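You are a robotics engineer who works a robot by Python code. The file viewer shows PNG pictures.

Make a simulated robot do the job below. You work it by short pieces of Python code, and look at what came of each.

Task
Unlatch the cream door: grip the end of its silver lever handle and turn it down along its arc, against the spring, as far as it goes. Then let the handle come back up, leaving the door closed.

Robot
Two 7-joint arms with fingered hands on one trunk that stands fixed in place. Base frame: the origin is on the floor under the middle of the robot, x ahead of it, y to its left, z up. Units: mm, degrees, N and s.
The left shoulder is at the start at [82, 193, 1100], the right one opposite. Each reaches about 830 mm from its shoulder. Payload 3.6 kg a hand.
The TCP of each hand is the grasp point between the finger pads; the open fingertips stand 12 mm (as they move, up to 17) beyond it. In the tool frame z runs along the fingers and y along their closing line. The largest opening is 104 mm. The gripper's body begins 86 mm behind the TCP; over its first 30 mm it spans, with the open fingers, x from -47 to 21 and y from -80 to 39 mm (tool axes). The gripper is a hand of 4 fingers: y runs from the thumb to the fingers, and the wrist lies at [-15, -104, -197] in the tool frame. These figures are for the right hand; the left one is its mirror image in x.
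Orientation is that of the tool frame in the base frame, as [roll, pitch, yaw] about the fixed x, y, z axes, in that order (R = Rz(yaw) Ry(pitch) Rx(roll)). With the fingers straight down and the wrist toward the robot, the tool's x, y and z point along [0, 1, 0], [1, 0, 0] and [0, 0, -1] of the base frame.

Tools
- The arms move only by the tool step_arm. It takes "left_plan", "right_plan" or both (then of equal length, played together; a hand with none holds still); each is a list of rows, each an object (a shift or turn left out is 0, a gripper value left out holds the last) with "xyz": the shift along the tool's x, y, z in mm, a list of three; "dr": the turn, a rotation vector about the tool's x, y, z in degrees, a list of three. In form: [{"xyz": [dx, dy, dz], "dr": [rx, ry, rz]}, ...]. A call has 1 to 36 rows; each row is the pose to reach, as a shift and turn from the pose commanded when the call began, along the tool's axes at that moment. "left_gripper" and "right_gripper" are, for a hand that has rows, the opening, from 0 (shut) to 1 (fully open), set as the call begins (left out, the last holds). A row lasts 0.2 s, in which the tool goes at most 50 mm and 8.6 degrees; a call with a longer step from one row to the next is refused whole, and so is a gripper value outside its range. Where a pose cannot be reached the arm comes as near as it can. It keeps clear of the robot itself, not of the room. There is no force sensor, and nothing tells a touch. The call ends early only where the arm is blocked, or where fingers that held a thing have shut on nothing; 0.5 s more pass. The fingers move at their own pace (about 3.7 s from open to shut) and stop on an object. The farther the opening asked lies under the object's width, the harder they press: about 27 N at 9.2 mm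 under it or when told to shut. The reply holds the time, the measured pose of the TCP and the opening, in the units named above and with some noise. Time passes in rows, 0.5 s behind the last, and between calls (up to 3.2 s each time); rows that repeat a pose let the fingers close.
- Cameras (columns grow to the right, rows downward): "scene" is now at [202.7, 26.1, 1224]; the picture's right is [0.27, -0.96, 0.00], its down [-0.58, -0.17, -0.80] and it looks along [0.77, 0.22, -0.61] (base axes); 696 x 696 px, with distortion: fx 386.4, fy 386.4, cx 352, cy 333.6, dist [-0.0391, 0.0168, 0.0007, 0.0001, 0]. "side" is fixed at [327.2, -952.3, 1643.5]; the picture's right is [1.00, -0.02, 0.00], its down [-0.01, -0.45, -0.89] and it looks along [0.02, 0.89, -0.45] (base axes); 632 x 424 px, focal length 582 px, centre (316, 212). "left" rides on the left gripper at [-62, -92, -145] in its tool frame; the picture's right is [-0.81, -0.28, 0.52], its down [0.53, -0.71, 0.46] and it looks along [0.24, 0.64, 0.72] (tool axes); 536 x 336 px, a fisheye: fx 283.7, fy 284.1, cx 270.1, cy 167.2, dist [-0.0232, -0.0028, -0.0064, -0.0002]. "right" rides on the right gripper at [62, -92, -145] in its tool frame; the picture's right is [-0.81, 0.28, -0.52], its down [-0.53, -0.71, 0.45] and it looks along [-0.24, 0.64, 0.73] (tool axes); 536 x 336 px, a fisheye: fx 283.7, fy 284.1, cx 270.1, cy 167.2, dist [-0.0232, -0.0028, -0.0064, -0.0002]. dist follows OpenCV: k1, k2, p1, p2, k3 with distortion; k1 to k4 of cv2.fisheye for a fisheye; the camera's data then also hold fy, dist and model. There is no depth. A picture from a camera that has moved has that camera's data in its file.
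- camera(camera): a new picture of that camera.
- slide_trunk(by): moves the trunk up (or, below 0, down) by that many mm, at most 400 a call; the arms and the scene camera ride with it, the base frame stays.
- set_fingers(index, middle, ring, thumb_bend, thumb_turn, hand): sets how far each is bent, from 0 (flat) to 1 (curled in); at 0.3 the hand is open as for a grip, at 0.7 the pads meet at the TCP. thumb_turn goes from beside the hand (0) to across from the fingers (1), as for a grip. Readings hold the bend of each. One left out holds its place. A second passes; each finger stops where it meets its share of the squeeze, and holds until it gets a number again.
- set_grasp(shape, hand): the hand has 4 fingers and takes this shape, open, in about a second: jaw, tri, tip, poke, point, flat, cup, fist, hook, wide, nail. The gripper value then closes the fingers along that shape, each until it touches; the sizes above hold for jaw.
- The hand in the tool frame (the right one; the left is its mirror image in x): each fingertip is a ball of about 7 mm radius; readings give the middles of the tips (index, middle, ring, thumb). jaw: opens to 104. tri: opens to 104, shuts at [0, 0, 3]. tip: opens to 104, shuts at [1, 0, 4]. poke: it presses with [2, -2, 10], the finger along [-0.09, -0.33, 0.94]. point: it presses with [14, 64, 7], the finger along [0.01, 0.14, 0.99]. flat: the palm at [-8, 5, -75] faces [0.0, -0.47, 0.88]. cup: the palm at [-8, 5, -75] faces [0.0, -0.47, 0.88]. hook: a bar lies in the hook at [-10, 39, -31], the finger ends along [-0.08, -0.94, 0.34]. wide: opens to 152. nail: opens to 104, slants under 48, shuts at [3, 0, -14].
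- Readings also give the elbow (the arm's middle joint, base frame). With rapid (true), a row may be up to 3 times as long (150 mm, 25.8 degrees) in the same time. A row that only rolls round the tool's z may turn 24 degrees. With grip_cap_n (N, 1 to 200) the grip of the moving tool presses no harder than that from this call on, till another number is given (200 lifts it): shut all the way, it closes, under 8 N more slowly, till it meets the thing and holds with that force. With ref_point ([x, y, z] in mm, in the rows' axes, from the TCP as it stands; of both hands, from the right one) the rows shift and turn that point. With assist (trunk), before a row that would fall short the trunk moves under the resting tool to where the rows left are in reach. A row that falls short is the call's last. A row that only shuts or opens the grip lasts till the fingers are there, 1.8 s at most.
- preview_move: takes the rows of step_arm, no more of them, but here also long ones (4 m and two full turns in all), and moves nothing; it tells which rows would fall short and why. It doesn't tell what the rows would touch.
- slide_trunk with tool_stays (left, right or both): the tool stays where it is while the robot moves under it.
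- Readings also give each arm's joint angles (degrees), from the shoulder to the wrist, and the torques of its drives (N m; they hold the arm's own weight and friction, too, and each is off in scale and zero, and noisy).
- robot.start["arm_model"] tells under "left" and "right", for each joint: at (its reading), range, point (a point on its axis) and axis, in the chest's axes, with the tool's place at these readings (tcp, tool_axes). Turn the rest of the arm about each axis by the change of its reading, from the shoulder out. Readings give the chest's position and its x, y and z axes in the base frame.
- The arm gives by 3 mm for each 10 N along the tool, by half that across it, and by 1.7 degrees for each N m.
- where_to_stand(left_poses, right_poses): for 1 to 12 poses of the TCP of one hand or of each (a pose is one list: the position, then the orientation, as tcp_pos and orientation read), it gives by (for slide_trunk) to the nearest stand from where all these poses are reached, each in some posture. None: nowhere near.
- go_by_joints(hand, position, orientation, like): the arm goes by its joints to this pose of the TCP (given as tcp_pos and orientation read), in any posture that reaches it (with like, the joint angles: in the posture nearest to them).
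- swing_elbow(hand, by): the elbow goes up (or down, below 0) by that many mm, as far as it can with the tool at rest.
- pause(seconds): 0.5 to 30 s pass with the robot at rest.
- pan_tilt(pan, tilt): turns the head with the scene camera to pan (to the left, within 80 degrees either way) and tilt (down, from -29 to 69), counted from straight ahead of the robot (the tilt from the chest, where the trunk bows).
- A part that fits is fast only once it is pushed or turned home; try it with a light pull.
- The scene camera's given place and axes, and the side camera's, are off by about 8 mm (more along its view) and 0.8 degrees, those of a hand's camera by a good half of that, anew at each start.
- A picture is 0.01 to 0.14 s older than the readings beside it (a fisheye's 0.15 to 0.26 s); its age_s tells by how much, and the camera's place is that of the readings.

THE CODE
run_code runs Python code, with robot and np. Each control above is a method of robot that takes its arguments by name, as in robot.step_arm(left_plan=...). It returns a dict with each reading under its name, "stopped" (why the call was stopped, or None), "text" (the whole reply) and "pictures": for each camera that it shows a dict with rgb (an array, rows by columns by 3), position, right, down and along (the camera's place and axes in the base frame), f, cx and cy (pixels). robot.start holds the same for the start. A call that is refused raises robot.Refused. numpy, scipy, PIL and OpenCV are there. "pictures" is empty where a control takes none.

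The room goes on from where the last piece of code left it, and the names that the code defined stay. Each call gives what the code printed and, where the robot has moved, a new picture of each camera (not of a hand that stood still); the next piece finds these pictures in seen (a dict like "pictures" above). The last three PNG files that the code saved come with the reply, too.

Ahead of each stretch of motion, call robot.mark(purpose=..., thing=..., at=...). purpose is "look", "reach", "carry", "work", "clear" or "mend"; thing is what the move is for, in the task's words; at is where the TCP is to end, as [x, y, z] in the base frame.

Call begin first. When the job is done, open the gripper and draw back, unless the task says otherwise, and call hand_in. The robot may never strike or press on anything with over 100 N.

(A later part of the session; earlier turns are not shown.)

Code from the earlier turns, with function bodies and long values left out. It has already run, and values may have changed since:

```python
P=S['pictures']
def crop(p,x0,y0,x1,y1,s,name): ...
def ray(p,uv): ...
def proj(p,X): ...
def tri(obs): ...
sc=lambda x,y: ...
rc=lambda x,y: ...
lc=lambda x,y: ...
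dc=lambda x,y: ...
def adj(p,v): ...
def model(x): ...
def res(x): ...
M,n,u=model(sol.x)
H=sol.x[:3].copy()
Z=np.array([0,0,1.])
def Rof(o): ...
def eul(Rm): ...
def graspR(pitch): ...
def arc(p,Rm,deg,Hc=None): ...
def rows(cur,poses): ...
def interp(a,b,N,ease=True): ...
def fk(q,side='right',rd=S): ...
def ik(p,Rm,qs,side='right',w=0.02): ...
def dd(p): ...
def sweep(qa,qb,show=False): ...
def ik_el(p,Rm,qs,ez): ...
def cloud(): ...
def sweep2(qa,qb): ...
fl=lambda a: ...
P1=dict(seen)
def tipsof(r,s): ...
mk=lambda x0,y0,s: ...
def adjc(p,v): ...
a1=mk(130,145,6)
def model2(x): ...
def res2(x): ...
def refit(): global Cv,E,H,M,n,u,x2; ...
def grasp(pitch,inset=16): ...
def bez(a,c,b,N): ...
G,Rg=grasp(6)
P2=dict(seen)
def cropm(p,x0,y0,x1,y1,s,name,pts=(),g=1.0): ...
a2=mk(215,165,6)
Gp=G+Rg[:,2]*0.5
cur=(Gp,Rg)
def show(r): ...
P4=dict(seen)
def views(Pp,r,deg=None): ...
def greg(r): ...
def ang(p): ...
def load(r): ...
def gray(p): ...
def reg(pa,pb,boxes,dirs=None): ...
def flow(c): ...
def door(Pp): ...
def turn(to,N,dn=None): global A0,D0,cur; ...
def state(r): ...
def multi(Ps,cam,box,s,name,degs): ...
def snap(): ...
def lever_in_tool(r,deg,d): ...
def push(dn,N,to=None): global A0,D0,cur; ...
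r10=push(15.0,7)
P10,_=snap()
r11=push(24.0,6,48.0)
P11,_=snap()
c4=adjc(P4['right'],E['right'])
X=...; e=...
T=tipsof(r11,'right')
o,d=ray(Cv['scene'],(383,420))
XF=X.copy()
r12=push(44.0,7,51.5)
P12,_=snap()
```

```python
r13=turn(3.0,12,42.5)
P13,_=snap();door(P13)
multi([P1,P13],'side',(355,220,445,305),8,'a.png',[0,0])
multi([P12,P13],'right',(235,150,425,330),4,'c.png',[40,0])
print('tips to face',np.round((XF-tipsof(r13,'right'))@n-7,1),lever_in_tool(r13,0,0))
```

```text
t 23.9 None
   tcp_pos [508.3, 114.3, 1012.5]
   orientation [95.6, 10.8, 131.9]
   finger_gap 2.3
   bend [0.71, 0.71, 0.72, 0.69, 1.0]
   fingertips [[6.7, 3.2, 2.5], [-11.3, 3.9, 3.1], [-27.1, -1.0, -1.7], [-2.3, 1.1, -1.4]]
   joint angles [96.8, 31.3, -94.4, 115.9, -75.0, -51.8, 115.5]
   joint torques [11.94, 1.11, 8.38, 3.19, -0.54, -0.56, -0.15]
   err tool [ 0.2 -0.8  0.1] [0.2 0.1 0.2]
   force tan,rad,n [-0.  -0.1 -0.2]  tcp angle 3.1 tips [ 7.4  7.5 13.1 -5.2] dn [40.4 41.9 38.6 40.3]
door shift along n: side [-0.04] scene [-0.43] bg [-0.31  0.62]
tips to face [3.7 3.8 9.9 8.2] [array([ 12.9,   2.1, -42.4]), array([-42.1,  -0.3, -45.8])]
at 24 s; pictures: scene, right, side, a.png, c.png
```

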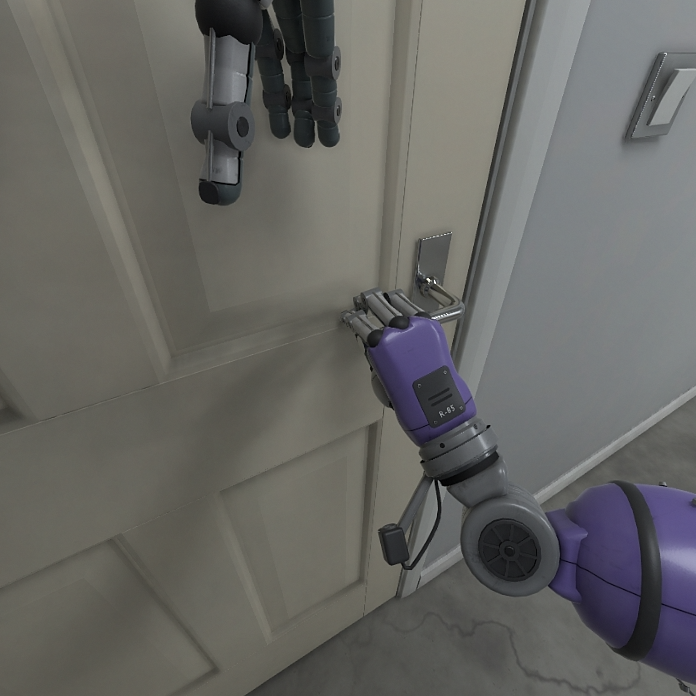

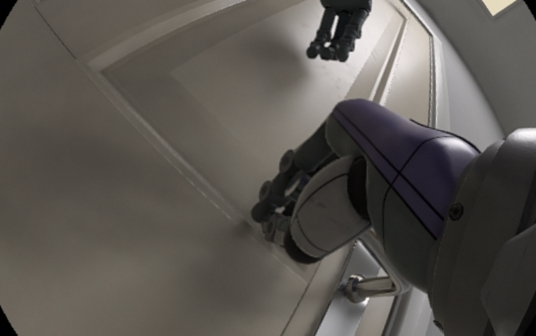

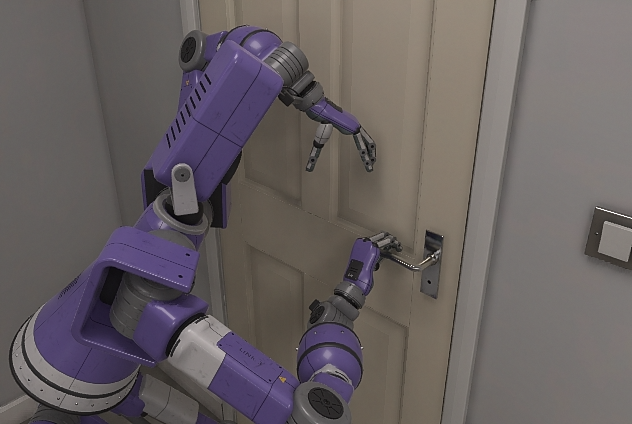

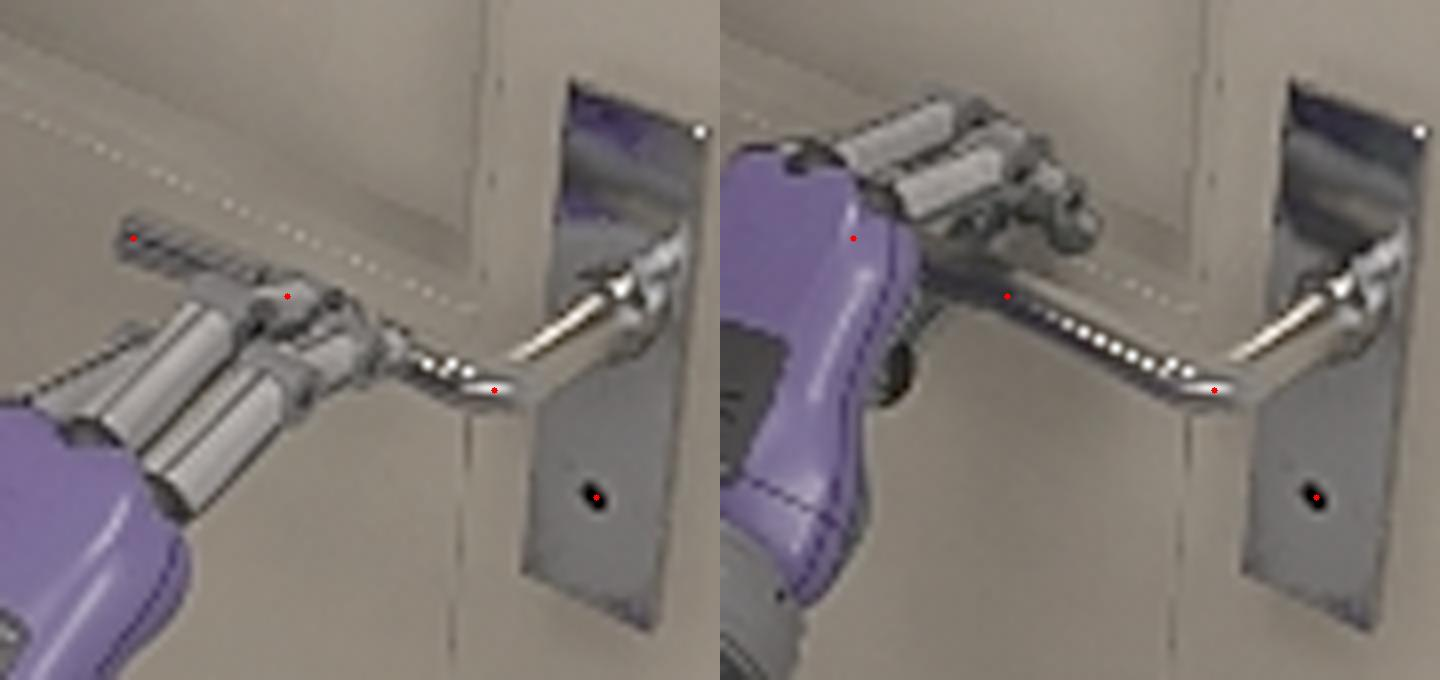

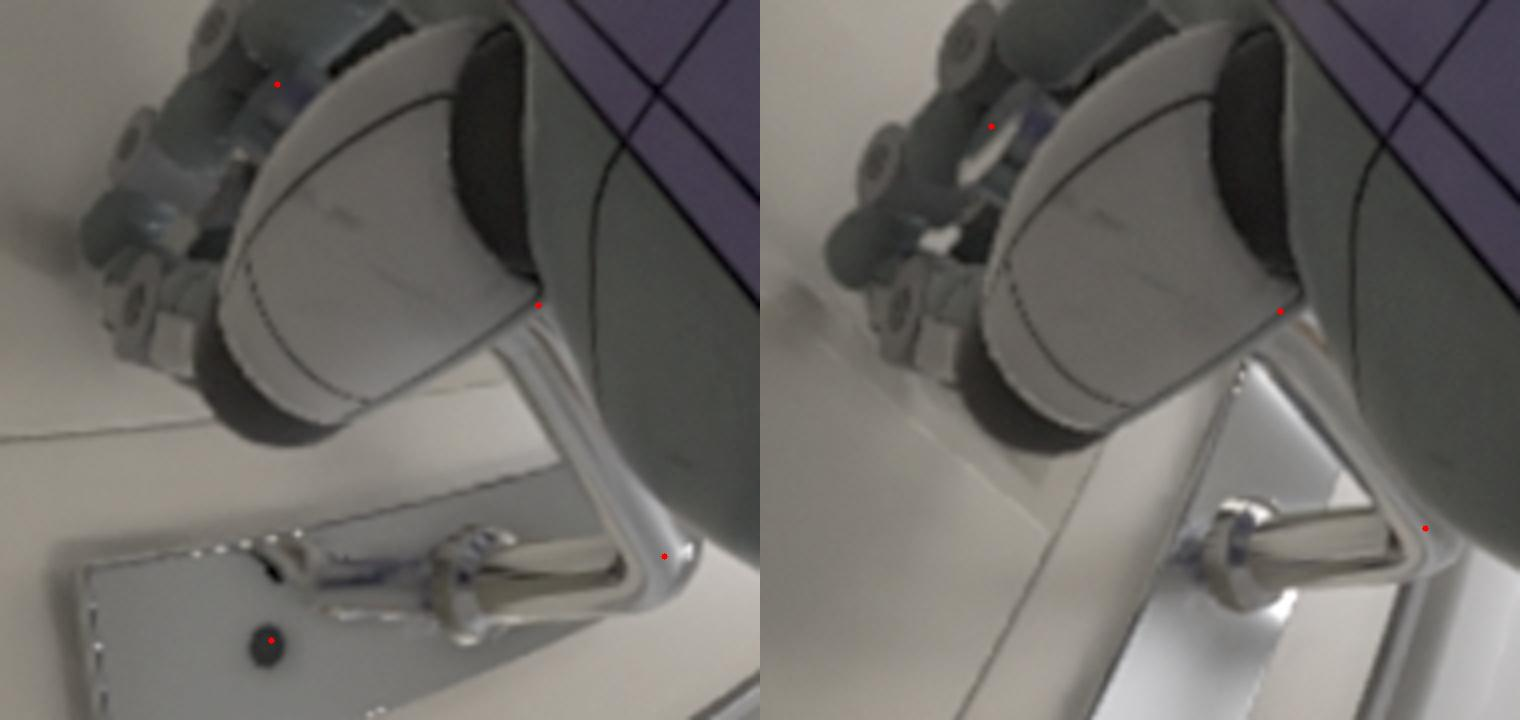

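```python
a=arc(Gp+n*30,Rg,1.5)
endp=(Gp-n*85-u*25+Z*4,Rg)
robot.mark(purpose='clear',thing='silver lever handle',at=fl(endp[0]))
print(robot.preview_move(right_plan=rows(cur,[a]+bez(a,Gp-n*55,endp,8)))['text'])
r14=robot.step_arm(right_plan=rows(cur,interp(cur,a,7)),right_gripper=1.0);cur=a;show(r14)
if r14['right_finger_gap']>40 and not r14['stopped']:
    r15=robot.step_arm(right_plan=rows(cur,bez(cur,Gp-n*55,endp,8)),right_gripper=1.0);cur=endp;show(r15)
P15,_=snap();door(P15)
multi([P,P15],'scene',(345,220,490,370),5,'a.png',[0,0])
multi([P2,P15],'side',(355,220,475,305),6,'b.png',[0,0])
```

```text
every row is in reach
right fingertips at the last pose, as now bent (base frame): [[433.0, 14.0, 1024.0], [444.0, 2.0, 1028.0], [451.0, -14.0, 1026.0], [435.0, 4.0, 1024.0]]
t 25.8 None
   tcp_pos [499.2, 105.7, 1016.4]
   orientation [95.4, 9.5, 131.8]
   finger_gap 95.3
   bend [0.31, 0.3, 0.3, 0.34, 0.97]
   fingertips [[5.7, 58.1, 2.7], [-11.7, 59.7, 4.5], [-28.0, 58.5, -0.2], [0.6, -58.5, 0.9]]
   joint angles [95.7, 32.9, -93.9, 118.7, -74.8, -52.6, 114.7]
   joint torques [12.1, 0.61, 8.38, 2.88, -0.59, -0.51, -0.1]
   err tool [ 0.2  0.5 -0. ] [-0.1  0.  -0. ]
t 27.8 None
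   tcp_pos [436.0, 6.3, 1023.6]
   orientation [95.5, 8.3, 131.7]
   finger_gap 95.3
   bend [0.31, 0.3, 0.3, 0.34, 0.97]
   fingertips [[5.7, 58.1, 2.7], [-11.7, 59.7, 4.5], [-28.0, 58.5, -0.2], [0.6, -58.5, 0.9]]
   joint angles [93.4, 55.0, -97.7, 137.4, -83.0, -54.4, 119.8]
   joint torques [8.62, 3.07, 7.08, 3.49, -0.54, -0.52, -0.02]
   err tool [-1.3  0.9  0.2] [-0.  -0.1 -0.3]
door shift along n: side [-0.] scene [-0.56] bg [-0.48  0.83]
at 28 s; pictures: scene, right, side, a.png, b.png
```

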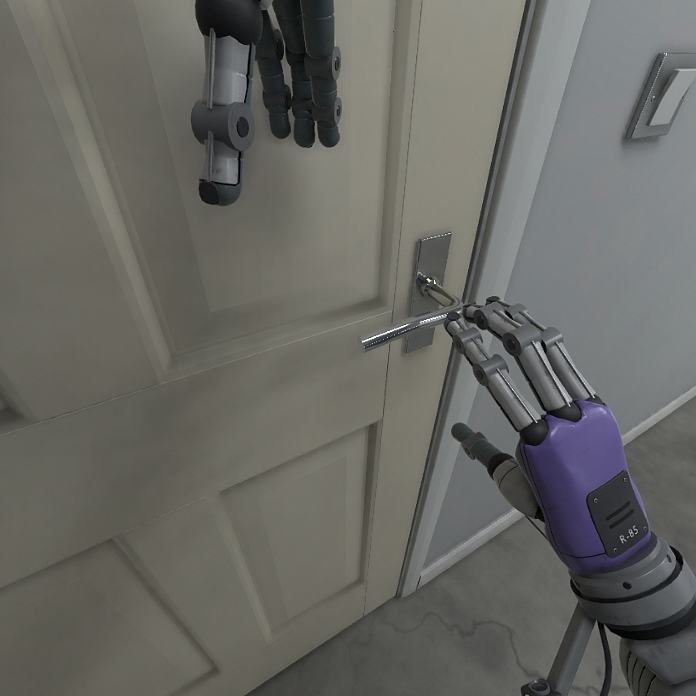

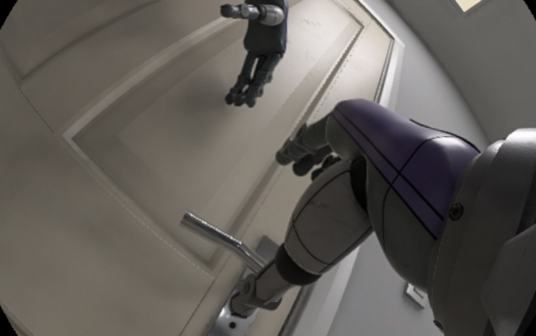

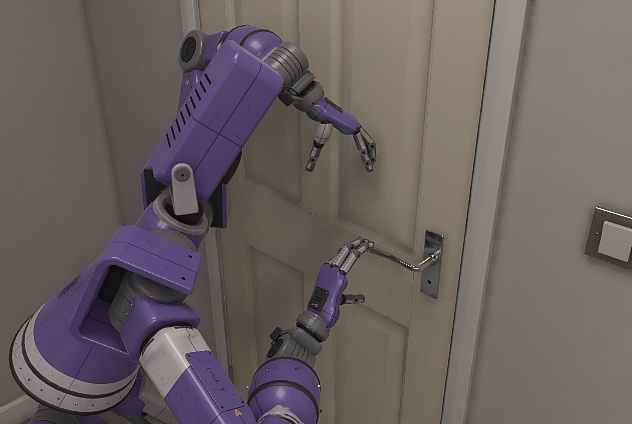

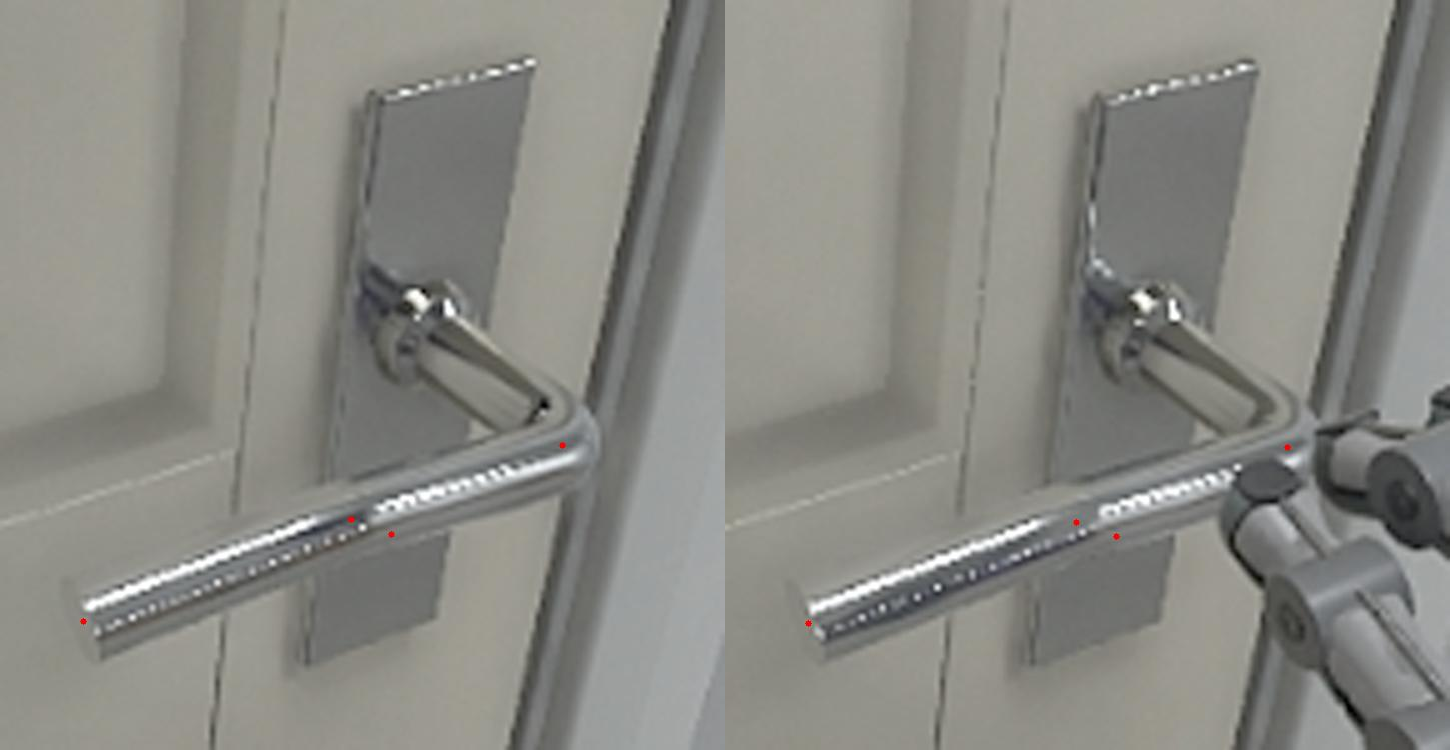

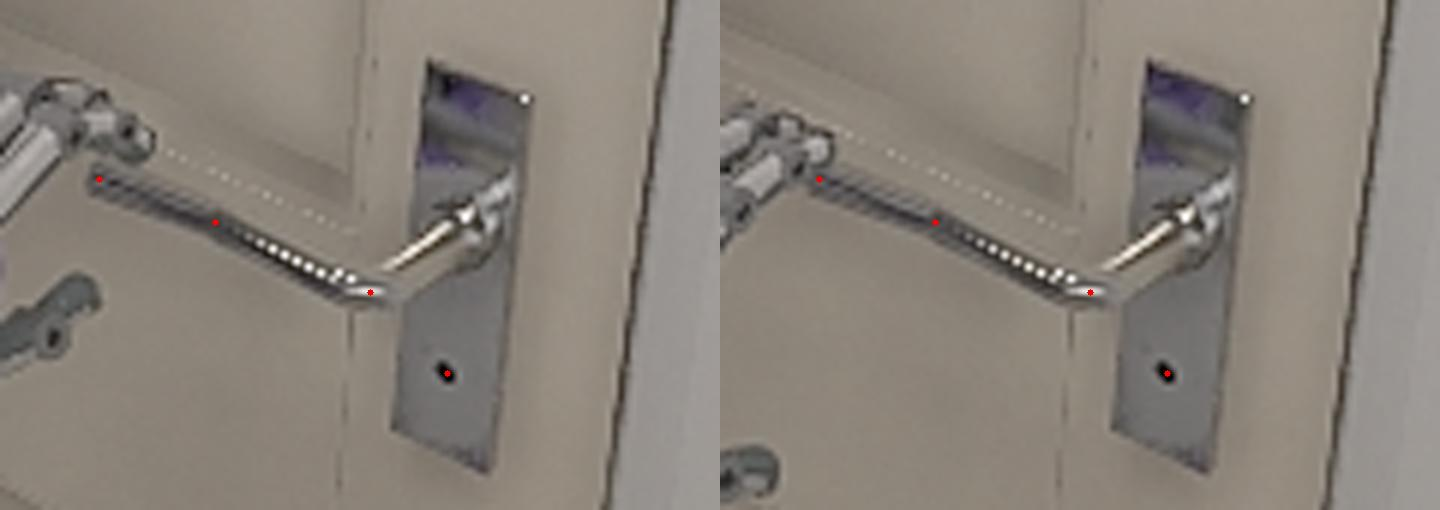

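Request:
hand_in()

```text
Handed in.
```

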